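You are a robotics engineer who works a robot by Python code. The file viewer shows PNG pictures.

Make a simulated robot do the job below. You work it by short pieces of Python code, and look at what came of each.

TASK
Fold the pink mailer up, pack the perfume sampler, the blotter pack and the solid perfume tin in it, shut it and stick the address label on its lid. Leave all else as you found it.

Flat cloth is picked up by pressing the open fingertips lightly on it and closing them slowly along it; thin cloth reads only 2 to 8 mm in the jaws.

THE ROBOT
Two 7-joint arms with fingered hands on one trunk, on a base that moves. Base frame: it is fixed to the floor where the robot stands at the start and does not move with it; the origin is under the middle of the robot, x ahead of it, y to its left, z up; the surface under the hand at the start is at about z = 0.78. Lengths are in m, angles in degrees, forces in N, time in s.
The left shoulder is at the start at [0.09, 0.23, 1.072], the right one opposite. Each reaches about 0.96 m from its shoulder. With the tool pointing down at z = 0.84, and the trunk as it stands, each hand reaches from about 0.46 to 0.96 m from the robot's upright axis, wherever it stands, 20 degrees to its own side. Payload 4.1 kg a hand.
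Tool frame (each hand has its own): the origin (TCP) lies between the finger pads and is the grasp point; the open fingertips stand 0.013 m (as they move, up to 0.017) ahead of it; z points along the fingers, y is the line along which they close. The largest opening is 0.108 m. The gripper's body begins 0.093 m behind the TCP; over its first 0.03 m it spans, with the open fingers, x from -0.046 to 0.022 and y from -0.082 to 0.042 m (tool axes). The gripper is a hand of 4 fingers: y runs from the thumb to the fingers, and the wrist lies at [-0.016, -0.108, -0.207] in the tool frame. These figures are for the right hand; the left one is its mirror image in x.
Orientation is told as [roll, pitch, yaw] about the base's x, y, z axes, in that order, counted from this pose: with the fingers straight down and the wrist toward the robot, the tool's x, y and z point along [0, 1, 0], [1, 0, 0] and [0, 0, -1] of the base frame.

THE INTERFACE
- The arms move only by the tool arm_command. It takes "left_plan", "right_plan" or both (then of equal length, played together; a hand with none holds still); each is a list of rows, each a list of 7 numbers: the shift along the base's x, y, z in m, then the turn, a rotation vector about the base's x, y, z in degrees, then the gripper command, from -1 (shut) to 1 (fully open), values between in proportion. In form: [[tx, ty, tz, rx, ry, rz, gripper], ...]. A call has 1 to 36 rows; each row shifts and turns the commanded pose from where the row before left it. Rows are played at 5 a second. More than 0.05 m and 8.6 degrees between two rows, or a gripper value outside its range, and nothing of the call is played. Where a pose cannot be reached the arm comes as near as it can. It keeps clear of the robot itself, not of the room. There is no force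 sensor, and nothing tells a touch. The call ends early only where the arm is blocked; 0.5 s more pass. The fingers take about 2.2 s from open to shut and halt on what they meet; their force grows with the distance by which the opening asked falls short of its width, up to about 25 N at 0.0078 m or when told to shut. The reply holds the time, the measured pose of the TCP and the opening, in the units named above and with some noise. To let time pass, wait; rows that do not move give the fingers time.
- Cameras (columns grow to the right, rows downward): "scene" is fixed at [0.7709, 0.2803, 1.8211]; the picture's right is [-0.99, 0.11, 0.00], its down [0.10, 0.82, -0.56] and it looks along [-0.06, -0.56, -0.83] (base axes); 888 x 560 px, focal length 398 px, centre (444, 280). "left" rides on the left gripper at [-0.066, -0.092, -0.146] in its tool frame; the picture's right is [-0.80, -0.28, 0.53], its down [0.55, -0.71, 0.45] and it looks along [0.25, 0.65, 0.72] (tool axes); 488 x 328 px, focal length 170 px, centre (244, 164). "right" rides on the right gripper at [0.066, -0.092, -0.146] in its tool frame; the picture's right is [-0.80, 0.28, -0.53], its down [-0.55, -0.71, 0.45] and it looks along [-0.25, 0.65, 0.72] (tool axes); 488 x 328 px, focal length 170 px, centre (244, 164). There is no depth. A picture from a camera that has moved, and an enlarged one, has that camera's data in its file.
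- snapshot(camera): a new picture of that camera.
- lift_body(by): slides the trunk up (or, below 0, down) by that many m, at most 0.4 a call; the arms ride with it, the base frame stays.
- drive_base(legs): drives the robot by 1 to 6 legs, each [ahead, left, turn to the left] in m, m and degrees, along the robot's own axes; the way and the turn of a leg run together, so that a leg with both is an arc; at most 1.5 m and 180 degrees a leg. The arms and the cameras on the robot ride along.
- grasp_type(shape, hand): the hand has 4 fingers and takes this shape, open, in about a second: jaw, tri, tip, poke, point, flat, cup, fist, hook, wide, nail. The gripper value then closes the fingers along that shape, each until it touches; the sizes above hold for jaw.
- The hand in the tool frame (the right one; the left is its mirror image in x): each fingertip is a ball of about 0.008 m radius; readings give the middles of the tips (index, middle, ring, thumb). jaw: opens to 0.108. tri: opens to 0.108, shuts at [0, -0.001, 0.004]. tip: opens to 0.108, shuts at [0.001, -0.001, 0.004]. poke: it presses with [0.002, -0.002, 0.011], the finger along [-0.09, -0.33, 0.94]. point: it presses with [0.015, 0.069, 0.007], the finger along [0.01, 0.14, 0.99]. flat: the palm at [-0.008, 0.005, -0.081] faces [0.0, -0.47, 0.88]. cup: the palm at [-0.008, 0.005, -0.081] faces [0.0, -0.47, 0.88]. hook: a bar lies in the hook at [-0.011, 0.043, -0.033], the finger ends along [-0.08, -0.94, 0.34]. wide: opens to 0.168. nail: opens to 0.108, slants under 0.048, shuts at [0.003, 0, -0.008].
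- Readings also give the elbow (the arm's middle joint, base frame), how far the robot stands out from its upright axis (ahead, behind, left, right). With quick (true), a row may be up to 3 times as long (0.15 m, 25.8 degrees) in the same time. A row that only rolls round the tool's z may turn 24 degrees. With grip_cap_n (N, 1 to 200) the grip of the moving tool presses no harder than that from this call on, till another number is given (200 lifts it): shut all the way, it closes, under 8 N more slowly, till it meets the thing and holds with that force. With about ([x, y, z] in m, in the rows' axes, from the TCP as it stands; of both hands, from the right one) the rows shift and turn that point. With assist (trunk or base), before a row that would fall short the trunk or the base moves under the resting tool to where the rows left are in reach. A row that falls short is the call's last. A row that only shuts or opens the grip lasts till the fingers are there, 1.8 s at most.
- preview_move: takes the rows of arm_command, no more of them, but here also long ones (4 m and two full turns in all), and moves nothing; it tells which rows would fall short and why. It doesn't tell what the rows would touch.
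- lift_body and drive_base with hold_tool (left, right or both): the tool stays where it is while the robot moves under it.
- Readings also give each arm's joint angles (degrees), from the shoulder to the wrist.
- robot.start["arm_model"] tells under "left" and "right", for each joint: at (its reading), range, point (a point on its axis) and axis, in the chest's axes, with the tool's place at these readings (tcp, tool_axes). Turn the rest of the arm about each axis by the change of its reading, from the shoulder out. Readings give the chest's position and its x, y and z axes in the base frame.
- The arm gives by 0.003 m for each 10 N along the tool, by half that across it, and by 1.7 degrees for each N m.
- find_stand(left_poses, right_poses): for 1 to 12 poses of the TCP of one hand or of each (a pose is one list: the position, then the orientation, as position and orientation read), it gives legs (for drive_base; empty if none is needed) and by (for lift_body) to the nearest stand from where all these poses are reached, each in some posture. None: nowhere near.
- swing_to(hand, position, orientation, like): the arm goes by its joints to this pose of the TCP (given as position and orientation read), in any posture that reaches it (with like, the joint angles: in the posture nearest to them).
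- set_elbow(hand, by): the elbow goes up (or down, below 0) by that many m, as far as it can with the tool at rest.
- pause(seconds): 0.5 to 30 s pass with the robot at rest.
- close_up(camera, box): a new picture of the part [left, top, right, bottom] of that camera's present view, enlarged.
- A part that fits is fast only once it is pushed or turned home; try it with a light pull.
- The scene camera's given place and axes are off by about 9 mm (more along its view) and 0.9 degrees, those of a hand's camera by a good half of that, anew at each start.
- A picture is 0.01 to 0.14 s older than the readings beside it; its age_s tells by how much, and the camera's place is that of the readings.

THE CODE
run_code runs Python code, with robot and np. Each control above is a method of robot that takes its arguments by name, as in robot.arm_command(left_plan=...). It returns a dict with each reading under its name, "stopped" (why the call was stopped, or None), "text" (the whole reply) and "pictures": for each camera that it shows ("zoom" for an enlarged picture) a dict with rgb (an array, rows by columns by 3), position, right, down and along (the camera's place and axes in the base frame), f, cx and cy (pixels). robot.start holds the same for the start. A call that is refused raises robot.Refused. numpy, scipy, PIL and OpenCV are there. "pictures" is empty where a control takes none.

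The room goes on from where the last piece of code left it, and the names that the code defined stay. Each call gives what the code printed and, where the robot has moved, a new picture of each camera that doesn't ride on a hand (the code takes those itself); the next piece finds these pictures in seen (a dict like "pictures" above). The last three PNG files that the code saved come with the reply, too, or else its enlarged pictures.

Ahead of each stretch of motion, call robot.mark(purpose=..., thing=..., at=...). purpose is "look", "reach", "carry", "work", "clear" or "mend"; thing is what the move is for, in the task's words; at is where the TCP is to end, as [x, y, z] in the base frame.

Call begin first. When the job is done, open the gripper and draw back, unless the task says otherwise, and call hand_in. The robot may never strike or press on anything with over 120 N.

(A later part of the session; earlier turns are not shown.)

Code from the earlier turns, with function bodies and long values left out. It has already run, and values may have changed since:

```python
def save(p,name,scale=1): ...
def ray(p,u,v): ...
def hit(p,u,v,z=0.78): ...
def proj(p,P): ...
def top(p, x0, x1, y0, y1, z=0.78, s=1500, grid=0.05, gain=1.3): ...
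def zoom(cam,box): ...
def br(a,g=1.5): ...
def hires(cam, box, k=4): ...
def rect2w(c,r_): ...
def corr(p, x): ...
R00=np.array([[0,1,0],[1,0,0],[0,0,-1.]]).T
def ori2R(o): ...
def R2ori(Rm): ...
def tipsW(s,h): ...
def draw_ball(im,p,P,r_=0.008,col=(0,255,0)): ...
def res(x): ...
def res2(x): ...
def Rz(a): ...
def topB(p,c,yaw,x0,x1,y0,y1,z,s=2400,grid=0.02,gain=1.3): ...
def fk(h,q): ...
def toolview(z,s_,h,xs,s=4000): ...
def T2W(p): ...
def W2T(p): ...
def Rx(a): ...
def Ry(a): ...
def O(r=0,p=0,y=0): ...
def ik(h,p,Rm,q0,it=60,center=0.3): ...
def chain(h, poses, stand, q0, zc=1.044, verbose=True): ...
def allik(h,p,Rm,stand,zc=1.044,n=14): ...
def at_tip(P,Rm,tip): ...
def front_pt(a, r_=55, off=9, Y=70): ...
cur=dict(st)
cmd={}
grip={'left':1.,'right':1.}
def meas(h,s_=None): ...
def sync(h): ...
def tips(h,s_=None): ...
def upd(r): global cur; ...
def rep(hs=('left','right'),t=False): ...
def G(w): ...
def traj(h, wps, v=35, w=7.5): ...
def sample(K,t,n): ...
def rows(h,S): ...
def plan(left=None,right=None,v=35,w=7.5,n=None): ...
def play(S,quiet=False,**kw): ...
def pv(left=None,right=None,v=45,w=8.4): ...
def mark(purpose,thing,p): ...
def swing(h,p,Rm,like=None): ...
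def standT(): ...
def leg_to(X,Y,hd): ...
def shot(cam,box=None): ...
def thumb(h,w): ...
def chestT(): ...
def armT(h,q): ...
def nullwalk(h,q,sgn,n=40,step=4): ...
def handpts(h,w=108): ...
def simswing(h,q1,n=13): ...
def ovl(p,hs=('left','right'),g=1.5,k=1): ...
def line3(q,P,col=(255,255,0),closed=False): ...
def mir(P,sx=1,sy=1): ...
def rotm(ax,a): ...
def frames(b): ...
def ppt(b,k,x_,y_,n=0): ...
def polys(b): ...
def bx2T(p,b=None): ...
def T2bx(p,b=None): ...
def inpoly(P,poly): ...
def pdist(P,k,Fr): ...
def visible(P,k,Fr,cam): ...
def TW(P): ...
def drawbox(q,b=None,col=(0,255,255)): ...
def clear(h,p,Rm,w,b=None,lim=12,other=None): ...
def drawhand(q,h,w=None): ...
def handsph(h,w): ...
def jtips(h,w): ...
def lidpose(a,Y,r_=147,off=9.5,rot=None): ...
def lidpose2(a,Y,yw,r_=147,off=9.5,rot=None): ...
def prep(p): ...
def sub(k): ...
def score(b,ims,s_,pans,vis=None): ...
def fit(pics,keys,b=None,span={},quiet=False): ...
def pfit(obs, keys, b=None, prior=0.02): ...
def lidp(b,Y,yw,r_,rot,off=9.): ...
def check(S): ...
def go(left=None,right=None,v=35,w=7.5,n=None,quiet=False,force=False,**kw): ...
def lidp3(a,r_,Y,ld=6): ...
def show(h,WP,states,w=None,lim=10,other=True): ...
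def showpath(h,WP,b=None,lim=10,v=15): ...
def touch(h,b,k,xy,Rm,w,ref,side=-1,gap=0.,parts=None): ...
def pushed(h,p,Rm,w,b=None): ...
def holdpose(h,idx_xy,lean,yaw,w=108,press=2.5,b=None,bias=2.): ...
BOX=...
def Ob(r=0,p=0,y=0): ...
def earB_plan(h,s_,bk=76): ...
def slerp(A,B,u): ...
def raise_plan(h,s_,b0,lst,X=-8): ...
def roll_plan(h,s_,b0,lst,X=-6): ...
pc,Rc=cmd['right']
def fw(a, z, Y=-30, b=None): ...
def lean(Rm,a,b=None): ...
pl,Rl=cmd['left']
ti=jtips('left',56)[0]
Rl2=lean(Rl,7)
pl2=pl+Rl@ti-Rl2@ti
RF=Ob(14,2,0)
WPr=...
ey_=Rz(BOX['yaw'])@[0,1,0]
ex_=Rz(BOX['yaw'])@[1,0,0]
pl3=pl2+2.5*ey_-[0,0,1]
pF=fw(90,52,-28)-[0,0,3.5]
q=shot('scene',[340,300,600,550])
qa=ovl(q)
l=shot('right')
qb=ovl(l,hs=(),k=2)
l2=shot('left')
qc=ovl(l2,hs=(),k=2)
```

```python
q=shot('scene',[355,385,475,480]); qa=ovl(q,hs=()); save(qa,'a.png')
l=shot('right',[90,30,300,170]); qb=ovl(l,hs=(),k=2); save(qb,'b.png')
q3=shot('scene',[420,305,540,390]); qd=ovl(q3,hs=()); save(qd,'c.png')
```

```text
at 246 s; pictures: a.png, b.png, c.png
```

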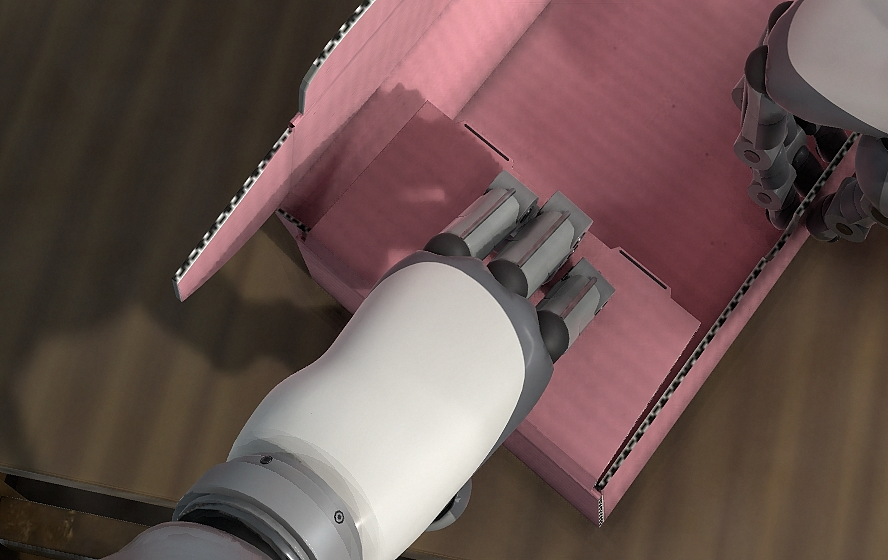

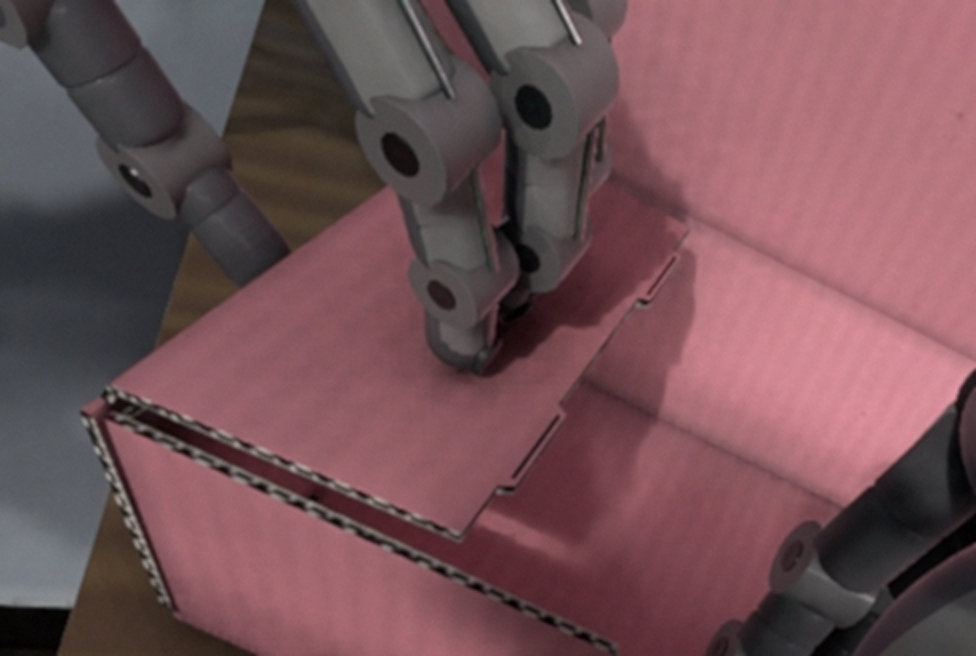

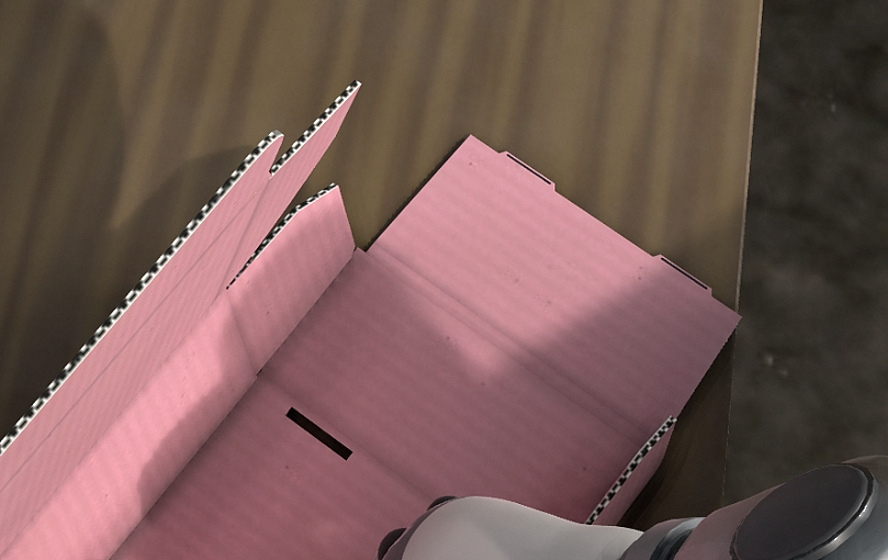

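```python
OBS=[(qd,'innerR',(70.4,-267.3),(471,135)),(qd,'innerR',(-70.4,-267.3),(741,317)),(qd,'earBR',(129.2,-189.5),(335,185)),(qd,'wingR',(268.2,-171.2),(358,83)),(qd,'earFR',(-129.2,-189.5),(673,418)),(qd,'base',(76,-120.5),(259,374)),
(qa,'wingL',(268.2,171.2),(174,282)),(qa,'wingL',(213,171.2),(181,301)),(qa,'back',(147.5,118),(278,210)),(qa,'innerL',(70.4,267.3),(427,101)),(qa,'innerL',(-70.4,267.3),(699,323)),(qa,'sideL',(-78,192),(601,498)),(qa,'sideL',(-78,124),(602,526)),(qa,'front',(-147,118),(598,487)),(qa,'innerL',(73.6,198.3),(307,235)),
(qb,'innerL',(-70.4,267.3),(463,537)),(qb,'innerL',(70.4,267.3),(690,222)),(qb,'sideL',(-78,192),(85,414)),(qb,'sideL',(-78,124),(170,608)),(qb,'innerL',(-73.6,198.3),(108,390))]
bb=pfit(OBS,['x','y','yaw','front','back','lid','sideL','stripL','innerL'],dict(BOX,front=90,sideL=90))
BOX.update(bb); BOX.update(earFL=90,earBL=90)
```

```text
{'x': 2.9, 'y': 99.1, 'yaw': -26.9, 'front': 90.8, 'back': 76.1, 'lid': 24.0, 'sideL': 88.8, 'stripL': 33.6, 'innerL': 55.2} res mm [1.8 1.2 1.8 0.3 1.6 1.1 0.5 0.7 1.5 1.8 1.6 2.2 1.  1.1 1.2 2.2 0.7 2.5
 3.7 3.1]
at 246 s; pictures: none, as the robot has not moved
```

```python
upd(robot.pause(seconds=30)); upd(robot.pause(seconds=30))
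pc=cmd['right'][0]
mark('clear','front wall of the pink mailer',pc)
go(right=[(pc-3*ex_+[0,0,2],RF,G(18)),(pc-7*ex_+[0,0,6],RF,G(36))],v=5)
q=shot('scene',[340,300,600,550]); save(drawbox(ovl(q)),'a.png')
l=shot('right',[90,30,300,170]); qb=ovl(l,hs=(),k=2); save(drawbox(ovl(l,hs=(),k=2)),'b.png')
```

```text
right t=307.4 pos [-80.  117.7  53.8] err [0.2 2.  1. ] [-0.2  0.   0.1] w 0.0173 q [51, 38, -52, 138, 36, -102, 91]
at 308 s; pictures: scene, a.png, b.png
```

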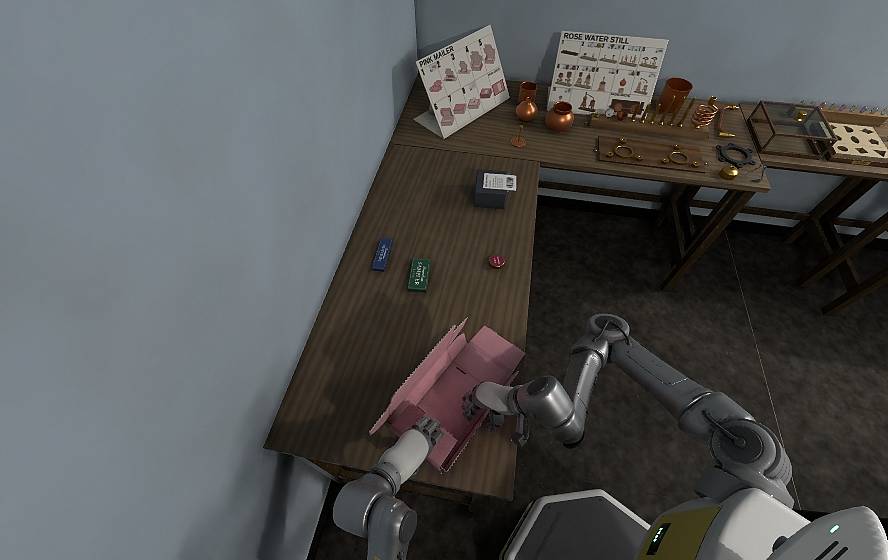

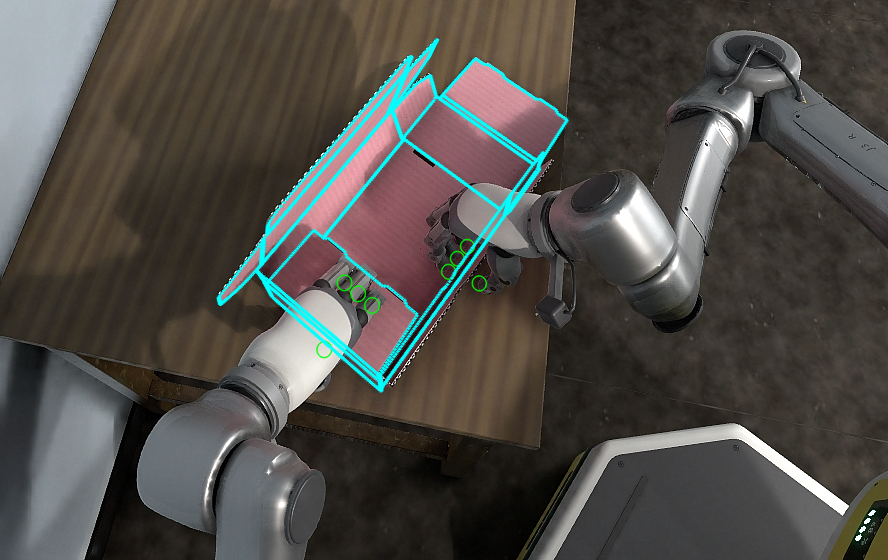

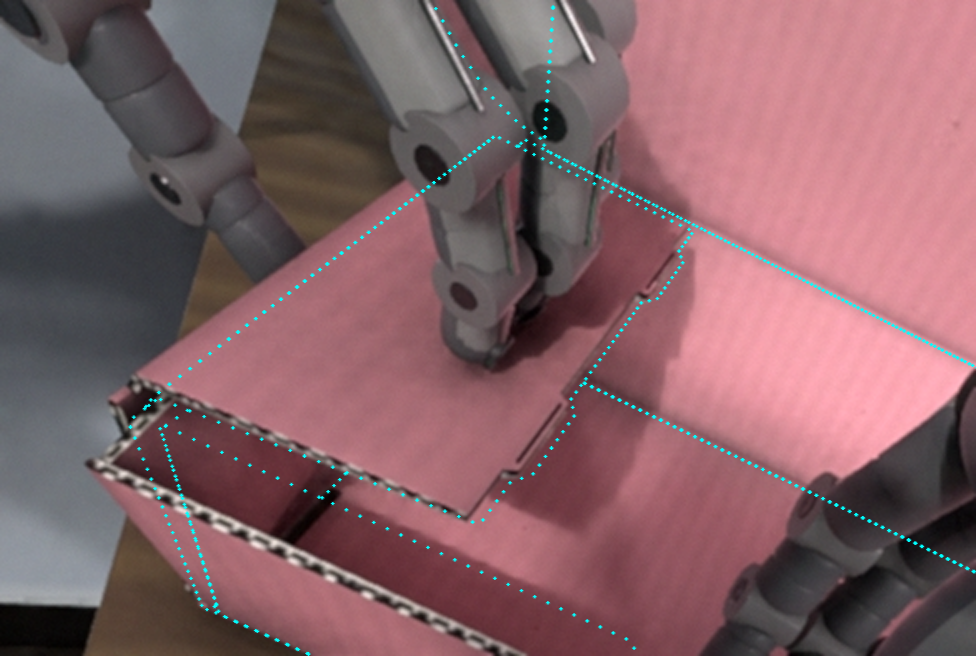

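```python
q=shot('scene',[355,385,475,480]); qa=ovl(q); save(qa,'a.png')
l=shot('right'); qb=ovl(l,k=2); save(qb,'b.png')
l2=shot('left'); qc=ovl(l2,k=2); save(qc,'c.png')
r=robot.preview_move(right_plan=[[0,0,0,0,0,0,float(grip['right'])]]); print(r['text'][:400])
rep(t=True)
```

```text
every row is in reach
right fingertips at the last pose, as now bent (base frame): [[0.686, 0.027, 0.833], [0.673, 0.013, 0.829], [0.661, 0.001, 0.829], [0.643, 0.054, 0.833]]
left t=307.4 pos [ 33.3 201.1  79.4] err [-1.3  0.6  2. ] [-0.1  0.3  0.2] w 0.048 q [47, 49, -30, 114, 99, -64, -35]
   tips [[9.9, 177.3, 86.1], [26.3, 169.0, 87.2], [41.8, 162.8, 94.4], [50.3, 224.4, 66.1]] tool [[-9.3, 32.5, 3.7], [9.1, 32.2, 4.7], [26.4, 32.7, -0.7], [3.2, -31.4, 3.0]]
right t=307.4 pos [-80.  117.7  53.8] err [0.2 2.  1. ] [-0.2  0.   0.1] w 0.0173 q [51, 38, -52, 138, 36, -102, 91]
   tips [[-62.3, 119.7, 51.9], [-69.7, 102.8, 47.1], [-78.6, 87.6, 47.2], [-96.6, 125.3, 51.4]] tool [[9.2, 14.9, 3.7], [-9.9, 16.1, 3.9], [-26.9, 15.0, -0.3], [-1.4, -18.2, 2.8]]
at 308 s; pictures: scene, a.png, b.png, c.png
```

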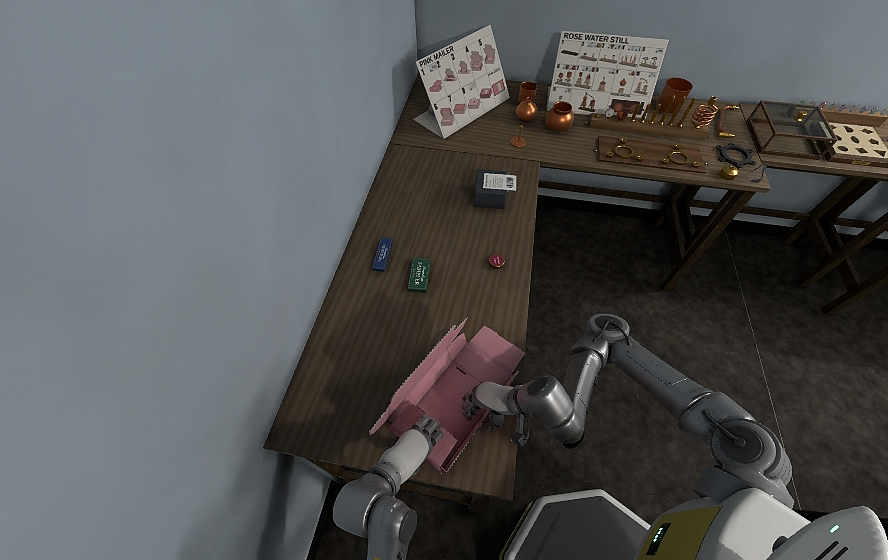

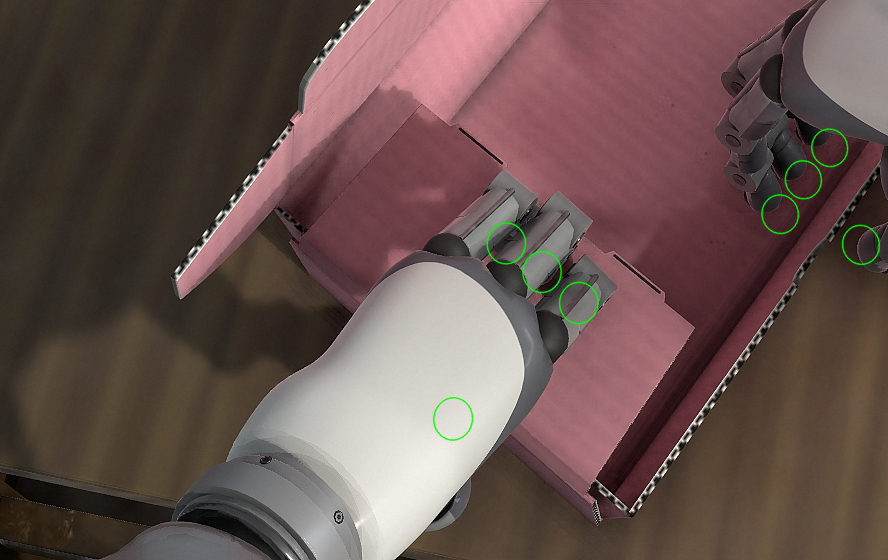

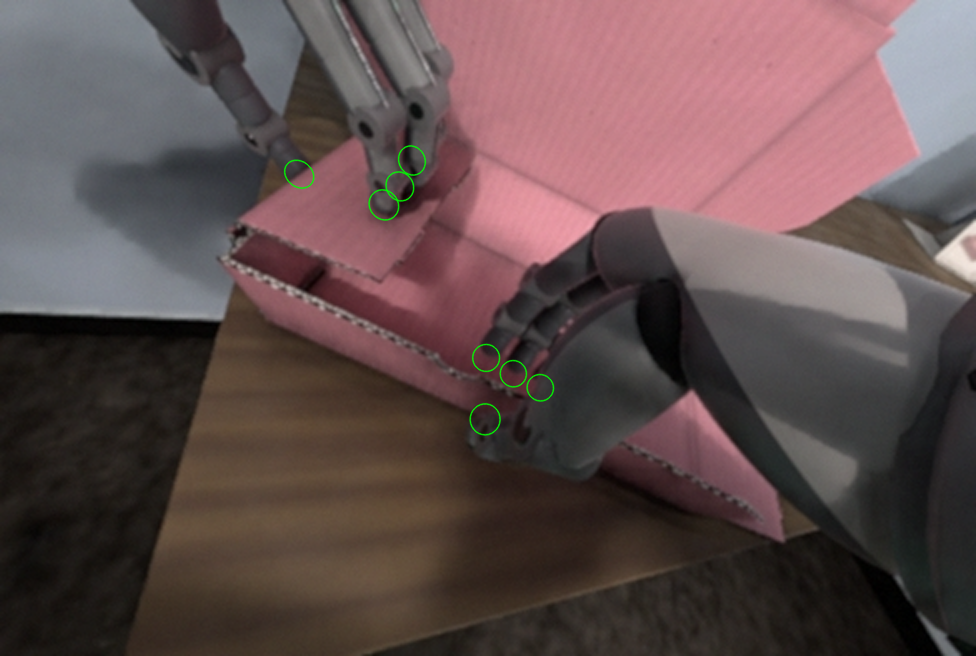

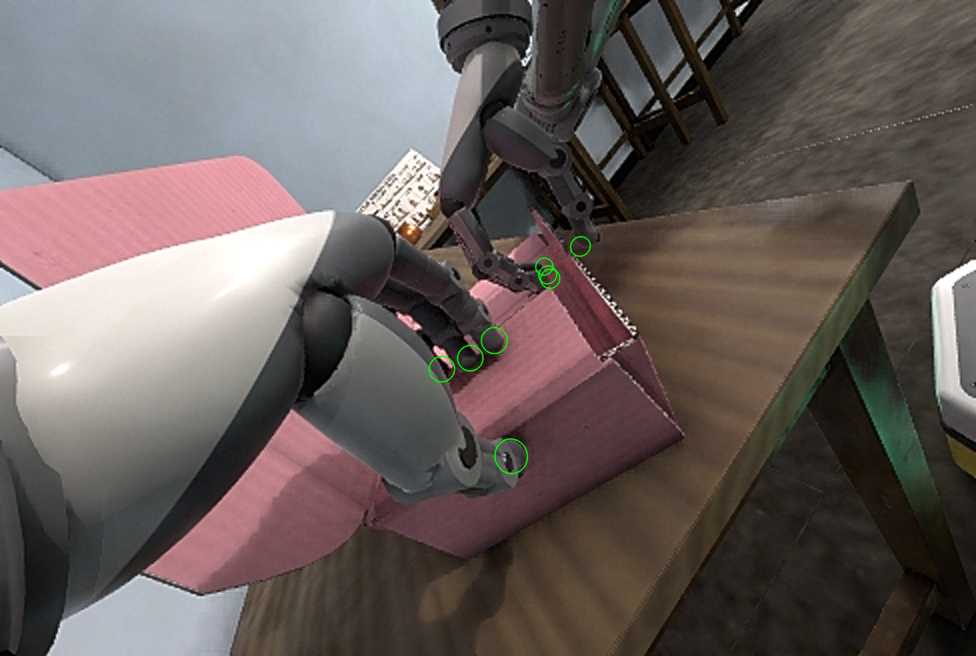

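```python
mark('work','front wall of the pink mailer',pF)
go(right=[(pF+0.7*ex_+[0,0,1.5],RF,-1)],n=3,grip_cap_n=10)
pl4=pl3-7*ey_-[0,0,3]
go(left=[(pl4,Rl2,G(48))],n=3)
rep(t=True)
q=shot('scene',[355,385,475,480]); qa=ovl(q,hs=()); save(qa,'a.png')
l=shot('right',[90,30,300,170]); qb=ovl(l,hs=(),k=2); save(qb,'b.png')
l2=shot('left'); qc=ovl(l2,k=2); save(qc,'c.png')
```

```text
right t=308.8 pos [-73.  113.2  49.3] err [0.2 1.  1. ] [-0.  -0.1  0.1] w 0.0133 q [51, 38, -52, 136, 36, -101, 90]
left t=310.5 pos [ 31.  195.6  77.6] err [-0.4  1.4  3.2] [-0.1  0.3  0.1] w 0.0497 q [47, 48, -31, 114, 98, -64, -35]
left t=310.5 pos [ 31.  195.6  77.6] err [-0.4  1.4  3.2] [-0.1  0.3  0.1] w 0.0497 q [47, 48, -31, 114, 98, -64, -35]
   tips [[8.8, 172.0, 83.8], [24.0, 163.5, 85.4], [39.4, 157.3, 92.6], [48.6, 221.1, 63.4]] tool [[-8.3, 31.7, 4.0], [9.1, 32.2, 4.7], [26.4, 32.7, -0.7], [2.6, -33.8, 3.1]]
right t=310.5 pos [-72.5 113.2  49.5] err [0.8 1.  1.2] [-0.1 -0.   0.3] w 0.0016 q [51, 38, -52, 136, 36, -101, 90]
   tips [[-65.9, 120.0, 48.7], [-73.7, 104.2, 43.7], [-81.3, 87.6, 42.0], [-83.3, 119.6, 47.5]] tool [[8.6, 2.9, 2.9], [-9.7, 3.1, 3.5], [-27.8, 3.8, 0.7], [0.3, -12.4, 2.6]]
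at 311 s; pictures: scene, a.png, b.png, c.png
```

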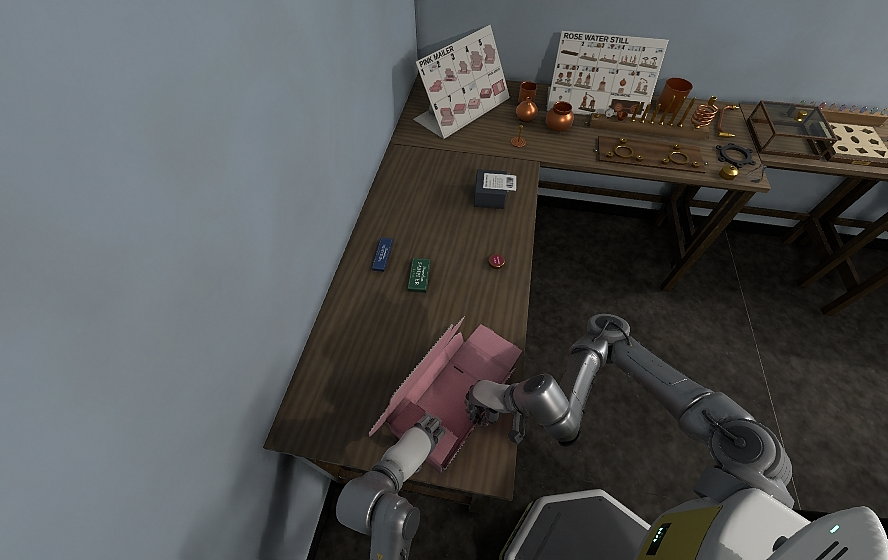

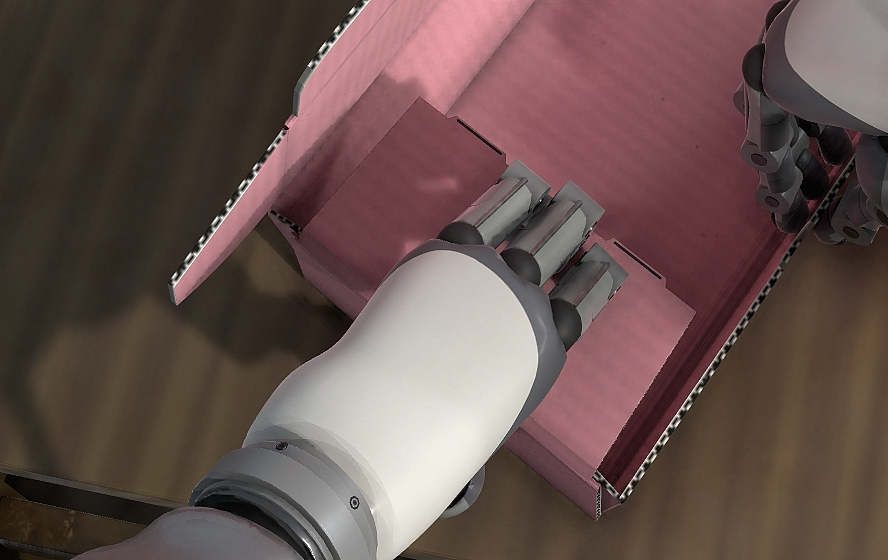

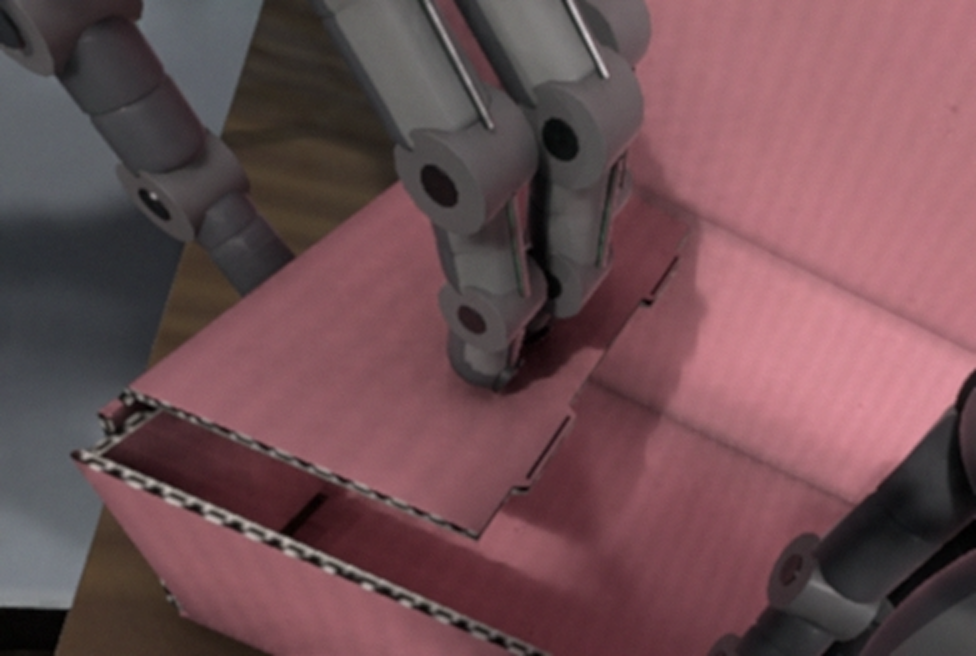

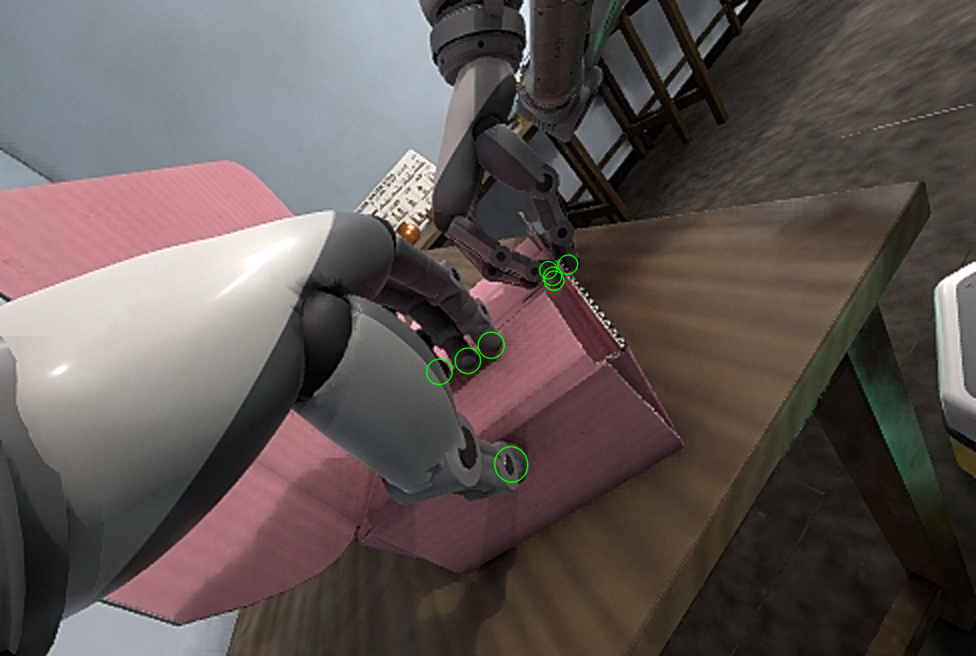

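```python
q3=shot('scene',[420,305,540,390]); qd=ovl(q3,hs=()); save(qd,'c.png')
q4=shot('scene',[425,450,465,480]); qe=ovl(q4,hs=()); save(qe,'b.png')
q5=shot('scene',[380,405,420,435]); qf=ovl(q5,hs=()); save(qf,'a.png')
```

```text
at 311 s; pictures: c.png, b.png, a.png
```

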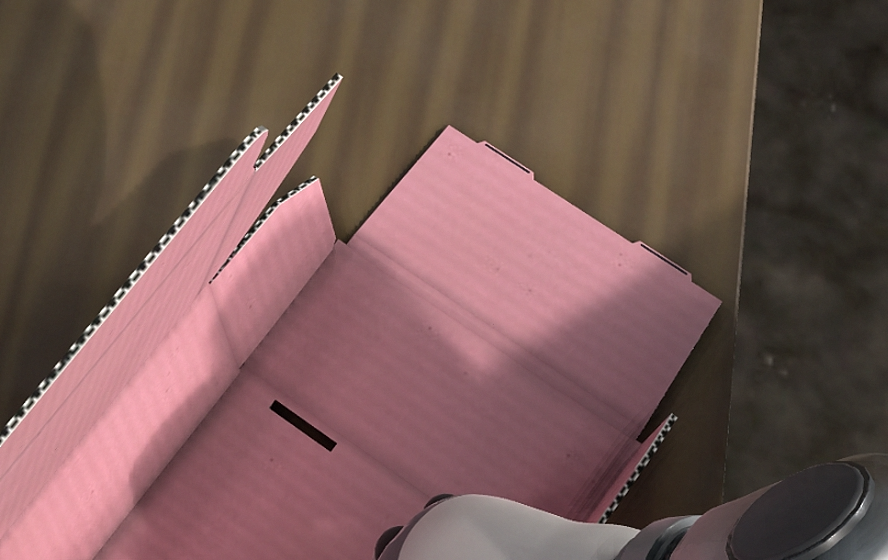

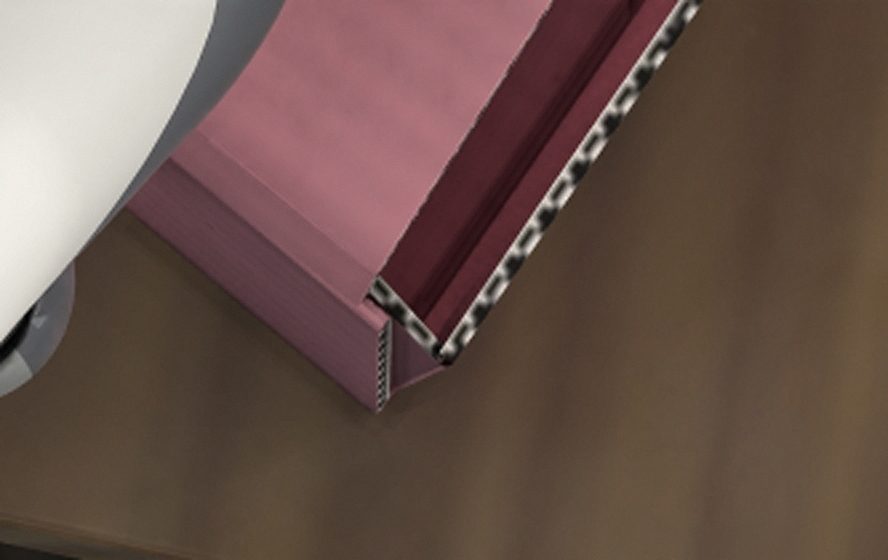

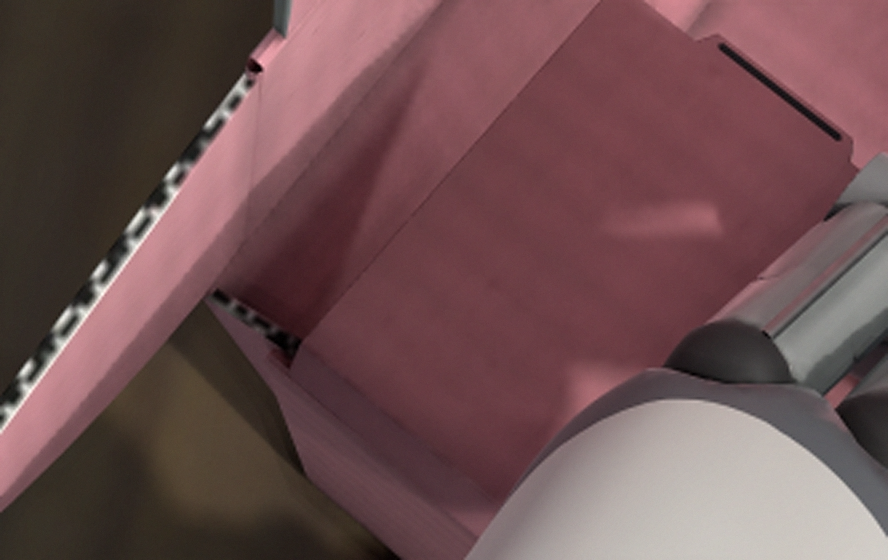

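```python
OBS=[(qd,'innerR',(70.4,-267.3),(448,125)),(qd,'innerR',(-70.4,-267.3),(722,302)),(qd,'earBR',(129.2,-189.5),(317,177)),(qd,'wingR',(268.2,-171.2),(340,75)),(qd,'earFR',(-129.2,-189.5),(675,415)),(qd,'base',(76,-120.5),(242,367)),
(qa,'wingL',(268.2,171.2),(169,287)),(qa,'wingL',(213,171.2),(175,305)),(qf,'back',(147.5,118),(212,293)),(qa,'innerL',(70.4,267.3),(420,97)),(qa,'innerL',(-70.4,267.3),(695,312)),(qe,'sideL',(-78,192),(386,324)),(qe,'sideL',(-78,124),(381,408)),(qe,'front',(-147,118),(447,358)),(qf,'innerL',(73.6,198.3),(299,345)),(qe,'innerL',(-73.6,198.3),(376,279)),(qf,'sideL',(78,192),(270,357)),(qf,'sideL',(78,124),(303,470)),
(qb,'innerL',(-70.4,267.3),(478,537)),(qb,'innerL',(70.4,267.3),(692,225)),(qb,'sideL',(-78,192),(102,414)),(qb,'front',(-147,118),(78,456)),(qb,'innerL',(-73.6,198.3),(130,391))]
bb=pfit(OBS,['x','y','yaw','front','back','lid','sideL','stripL','innerL'])
BOX.update(bb)
print(np.round(T2bx(tips('left')),1),np.round(T2bx(tips('right')),1))
```

```text
{'x': 8.1, 'y': 96.8, 'yaw': -25.8, 'front': 80.3, 'back': 77.1, 'lid': 23.2, 'sideL': 90.4, 'stripL': 35.1, 'innerL': 53.9} res mm [1.5 1.  1.6 0.4 1.1 0.7 1.3 0.8 1.1 1.  0.6 1.  0.7 1.2 0.5 0.5 0.9 2.
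 1.7 1.3 2.3 1.5 2. ]
[[-32.   68.   83.8]
 [-14.7  67.   85.4]
 [  1.9  68.1  92.6]
 [-17.5 129.6  63.4]] [[-76.7 -11.3  48.7]
 [-76.9 -28.9  43.7]
 [-76.5 -47.1  42. ]
 [-92.1 -19.2  47.5]]
at 311 s; pictures: none, as the robot has not moved
```

```python
ey_=Rz(BOX['yaw'])@[0,1,0]; ex_=Rz(BOX['yaw'])@[1,0,0]
pl5=pl4+[0,0,9]-1.0*ey_
mark('mend','front wall of the pink mailer',cmd['right'][0]+6*ex_)
go(left=[(pl5,Rl2,G(54))],n=3)
pr=cmd['right'][0]
go(right=[(pr+1*ex_-[0,0,2],RF,-1,2),(pr+6*ex_-[0,0,2],RF,-1,2)])
rep(t=True)
print(np.round(T2bx(tips('left')),1),np.round(T2bx(tips('right')),1))
q4=shot('scene',[420,440,480,485]); qe=ovl(q4,hs=()); save(drawbox(ovl(q4,hs=()),dict(BOX,front=90)),'a.png')
l=shot('right',[90,30,300,170]); qb=ovl(l,hs=(),k=2); save(qb,'b.png')
```

```text
left t=311.6 pos [ 30.5 194.   83.9] err [-0.5  0.6  0.5] [-0.1  0.3  0.1] w 0.0533 q [48, 48, -30, 114, 99, -64, -34]
right t=312.9 pos [-68.4 111.2  48.2] err [-0.5  1.6  1.9] [ 0.  -0.   0.1] w 0.0025 q [51, 38, -51, 135, 36, -100, 89]
left t=312.9 pos [ 31.  194.2  84.2] err [0.  0.8 0.8] [-0.1  0.3  0.1] w 0.054 q [48, 48, -30, 114, 99, -64, -34]
   tips [[7.4, 169.0, 91.4], [23.6, 159.7, 93.9], [38.7, 153.7, 99.8], [50.0, 220.5, 69.3]] tool [[-8.8, 33.9, 3.7], [10.0, 35.0, 3.8], [26.8, 35.0, -0.4], [3.3, -35.4, 3.3]]
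right t=312.9 pos [-68.4 111.2  48.2] err [-0.5  1.6  1.9] [ 0.  -0.   0.1] w 0.0025 q [51, 38, -51, 135, 36, -100, 89]
   tips [[-64.1, 118.4, 47.1], [-70.5, 102.1, 43.4], [-77.6, 86.5, 40.6], [-79.1, 117.6, 46.2]] tool [[7.9, 0.6, 3.1], [-9.9, 2.3, 2.4], [-27.2, 3.1, 0.9], [0.3, -12.4, 2.6]]
[[-32.   64.8  91.4]
 [-13.4  63.4  93.9]
 [  2.9  64.6  99.8]
 [-16.1 129.7  69.3]] [[-74.4 -11.9  47.1]
 [-73.1 -29.4  43.4]
 [-72.7 -46.5  40.6]
 [-87.5 -19.2  46.2]]
at 313 s; pictures: scene, a.png, b.png
```

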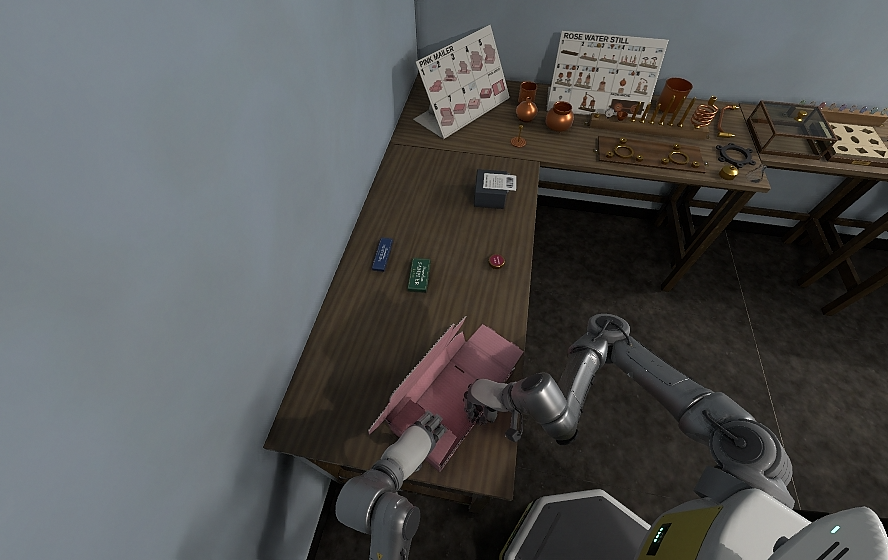

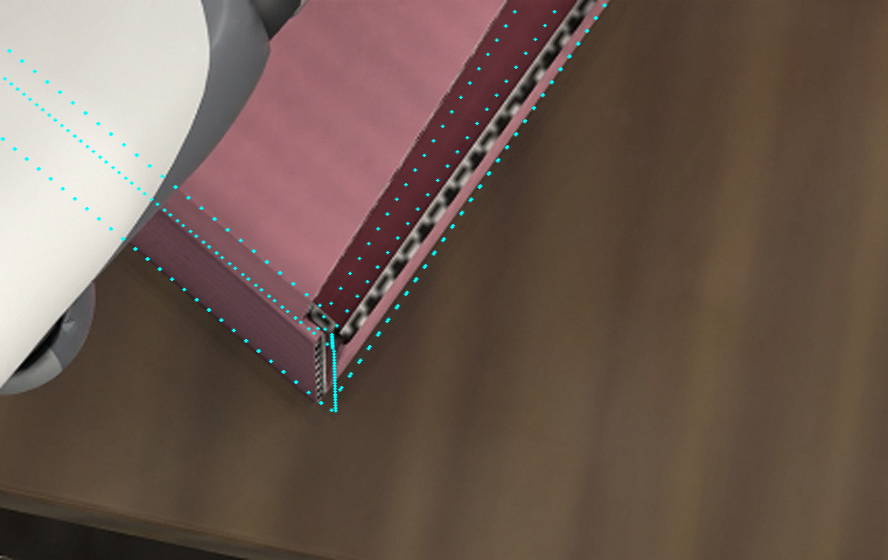

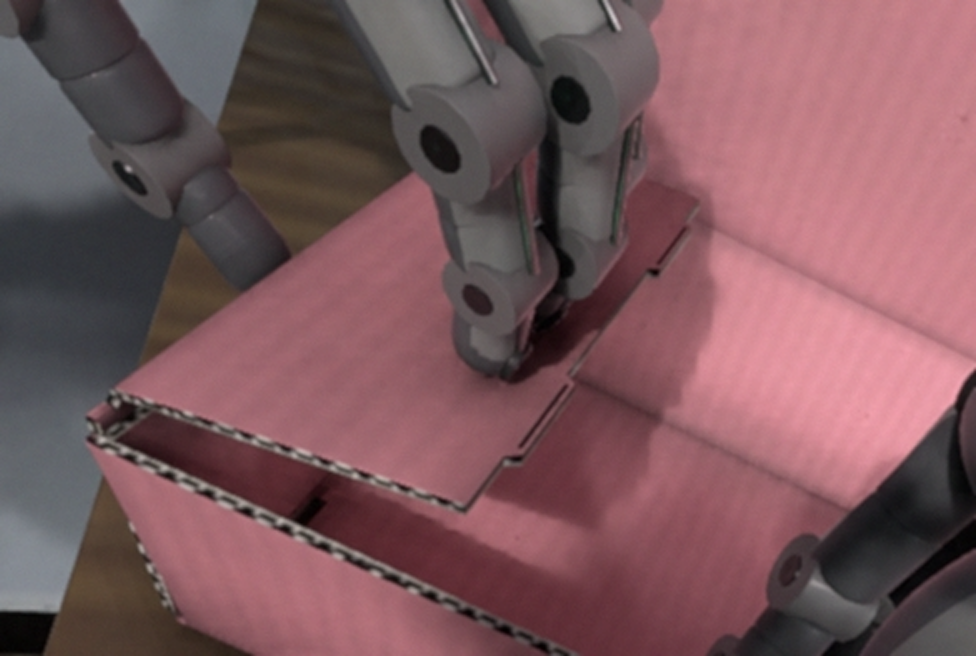

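```python
pr=cmd['right'][0]
go(right=[(pr+5*ex_-[0,0,1],RF,-1,2.5)])
pl6=pl5-3.5*ey_-[0,0,4]+1*ex_
go(left=[(pl6,Rl2,G(54))],n=2)
print(np.round(T2bx(tips('left')),1),np.round(T2bx(tips('right')),1))
q4=shot('scene',[420,440,480,485]); qe=ovl(q4,hs=()); save(drawbox(ovl(q4,hs=()),dict(BOX,front=90)),'a.png')
l=shot('right',[90,30,300,170]); qb=ovl(l,hs=(),k=2); save(qb,'b.png')
q3=shot('scene',[420,305,540,390]); qd=ovl(q3,hs=()); save(drawbox(ovl(q3,hs=()),dict(BOX,front=90)),'c.png')
```

```text
right t=314.2 pos [-65.4 108.5  48.9] err [-2.1  1.2  3.6] [-0.  -0.1  0.1] w 0.0018 q [51, 38, -51, 134, 36, -99, 89]
left t=315.1 pos [ 29.4 192.2  83. ] err [-1.   2.4  3.6] [0.  0.2 0.1] w 0.056 q [48, 48, -31, 114, 98, -64, -34]
[[-31.   61.5  90.6]
 [-14.   60.9  92.6]
 [  2.2  62.   98.5]
 [-16.3 130.1  68.6]] [[-70.4 -12.9  47.4]
 [-69.1 -31.3  42.9]
 [-69.4 -48.5  40. ]
 [-84.8 -20.4  46.4]]
at 315 s; pictures: scene, a.png, b.png, c.png
```

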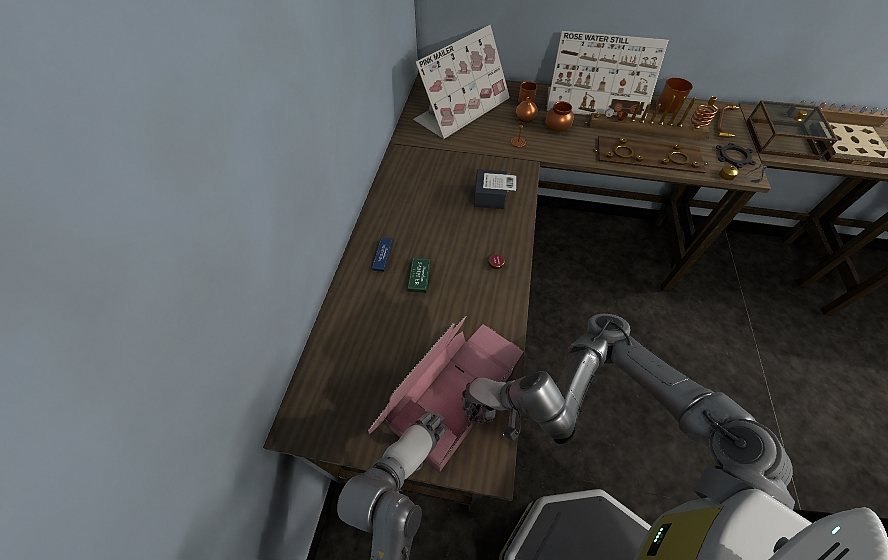

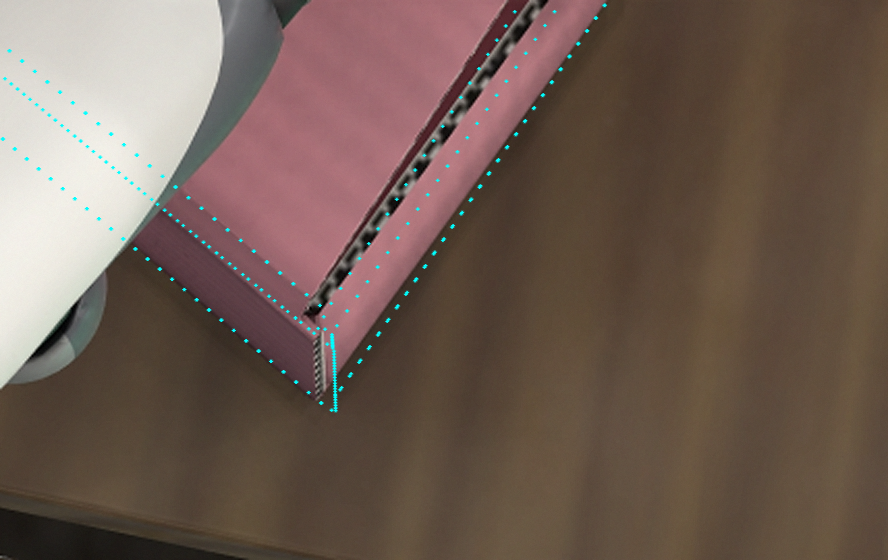

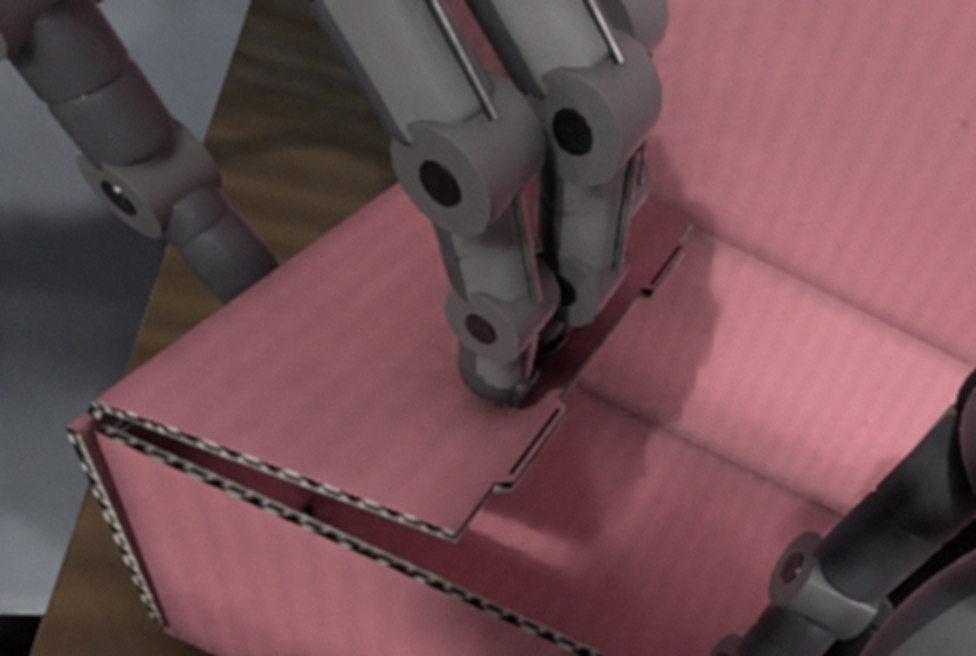

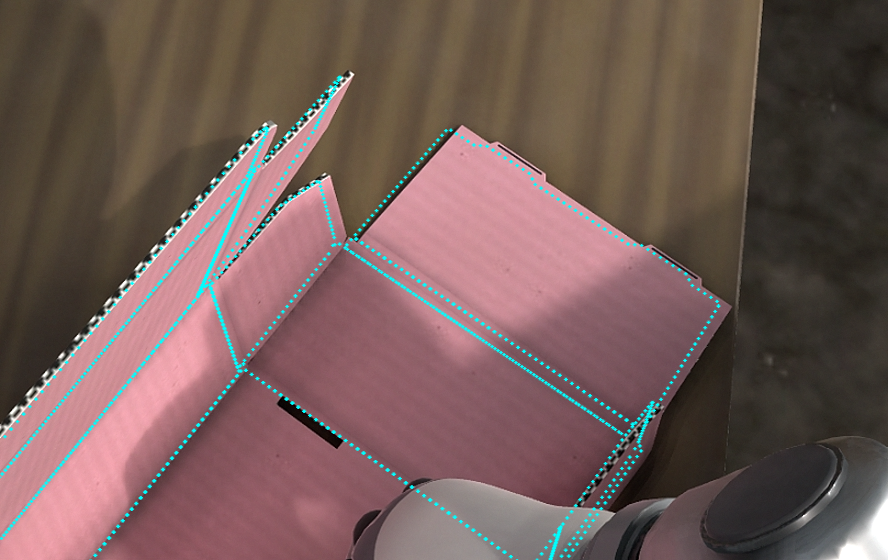

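```python
OBS=[(qd,'innerR',(70.4,-267.3),(461,125)),(qd,'innerR',(-70.4,-267.3),(732,307)),(qd,'earBR',(129.2,-189.5),(328,175)),(qd,'wingR',(268.2,-171.2),(351,72)),(qd,'base',(76,-120.5),(247,368)),(qd,'earFR',(-129.2,-189.5),(655,403)),
(qe,'sideL',(-78,192),(320,333)),(qe,'sideL',(-78,124),(320,397)),(qe,'front',(-147,118),(309,314)),
(qb,'innerL',(-70.4,267.3),(456,538)),(qb,'innerL',(70.4,267.3),(693,227)),(qb,'sideL',(-78,192),(72,431)),(qb,'innerL',(-73.6,198.3),(95,408))]
BOX.update(pfit(OBS,['x','y','yaw','front','back','lid','sideL','stripL','innerL']))
ey_=Rz(BOX['yaw'])@[0,1,0]; ex_=Rz(BOX['yaw'])@[1,0,0]
def bkpose(a,xy=(121,-158),roll=48):
    b=dict(BOX,back=a); return ppt(b,'earBR',*xy),Rz(b['yaw'])@Ry(90-a)@Rx(roll)@R00
pB,RB=bkpose(BOX['back']+3); pB=bkpose(BOX['back'])[0]
pr=cmd['right'][0]
WPr=[(pr-6*ex_+[0,0,4],RF,G(24),3),(pr-8*ex_-8*ey_+[0,0,42],RF,G(36)),(bx2T([-20,-150,105]),slerp(RF,RB,0.5),G(40)),(bx2T([70,-225,100]),slerp(RF,RB,0.9),G(40)),(pB-RB[:,2]*60,RB,G(40)),(pB,RB,G(30))]
showpath('right',WPr,lim=10)
pv(right=WPr)
q_=chain('right',[(str(i),w_[0],w_[1]) for i,w_ in enumerate(WPr)],standT(),cur['right_joint angles'])
```

```text
{'x': 7.7, 'y': 94.8, 'yaw': -26.9, 'front': 92.1, 'back': 75.8, 'lid': 25.0, 'sideL': 88.9, 'stripL': 27.1, 'innerL': 61.0} res mm [1.7 1.1 0.9 0.6 2.2 0.8 2.7 1.4 0.6 0.2 1.5 2.1 2.2]
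0 [-66. 109.  48.] thumb/front 5
12 rows: every row is in reach
right fingertips at the last pose, as now bent (base frame): [[0.696, -0.18, 0.829], [0.686, -0.187, 0.815], [0.675, -0.195, 0.803], [0.681, -0.174, 0.826]]
0          [ 66  50 -69 135  42 -84 103] err 0.000 0.0 margin 9 elbow [-382 -182  208] wrist [-189   97  250]
1          [ 73  54 -71 137  48 -82 105] err 0.000 0.0 margin 7 elbow [-387 -191  259] wrist [-194   91  288]
2          [ 55  72 -51 128  65 -57  85] err 0.000 0.0 margin 16 elbow [-524 -231  244] wrist [-212  -96  286]
3          [ 49  66 -38 102  88 -53  58] err 0.000 0.0 margin 41 elbow [-516 -225  203] wrist [-176 -240  253]
4          [ 48  58 -35  97  86 -55  57] err 0.000 0.0 margin 47 elbow [-484 -211  166] wrist [-146 -239  226]
5          [ 45  54 -38 100  78 -52  63] err 0.000 0.0 margin 44 elbow [-474 -199  138] wrist [-133 -195  187]
at 315 s; pictures: scene
```

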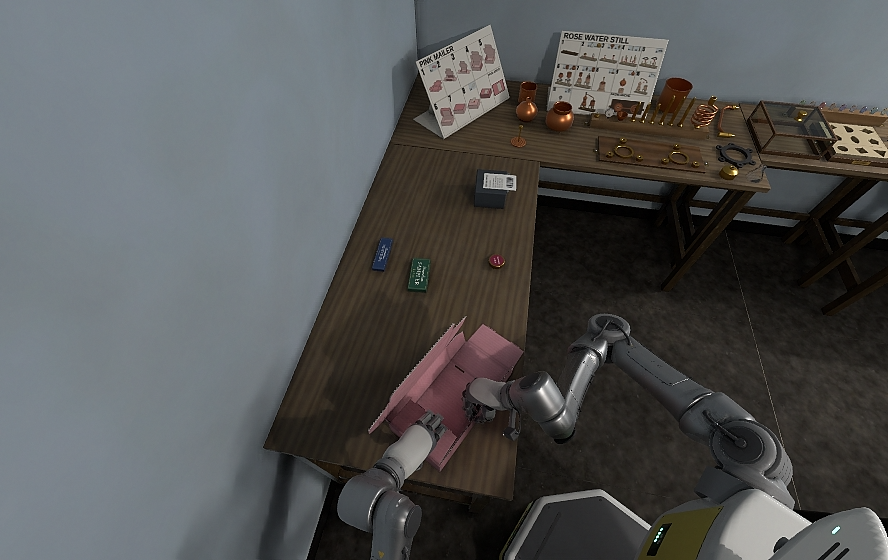

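```python
mark('reach','back wall of the pink mailer',pB)
go(right=[(pr,RF,G(28))],n=1,quiet=True)
WPr=[(pr-4*ex_-8*ey_+[0,0,46],RF,G(36))]+WPr[2:]
go(right=WPr,v=35)
print(np.round(T2bx(tips('left')),1),np.round(T2bx(tips('right')),1))
q=shot('scene',[340,300,600,550]); save(drawbox(ovl(q)),'a.png')
q4=shot('scene',[420,440,480,485]); qe=ovl(q4,hs=()); save(qe,'b.png')
l=shot('right'); qb=ovl(l,k=2); save(qb,'c.png')
```

```text
right t=319.8 pos [ 14.4 -84.7  42.7] err [0.5 0.7 0.8] [-0.2 -0.1  0.2] w 0.0317 q [38, 43, -21, 102, 69, -67, 60]
[[-33.   60.3  88.2]
 [-15.1  60.   91.6]
 [  1.1  61.4  97.5]
 [-19.4 126.3  66.8]] [[ 109.6 -149.    41.5]
 [ 108.9 -160.7   28.8]
 [ 107.2 -175.8   18.1]
 [  64.1 -156.    43.5]]
at 320 s; pictures: scene, a.png, b.png, c.png
```

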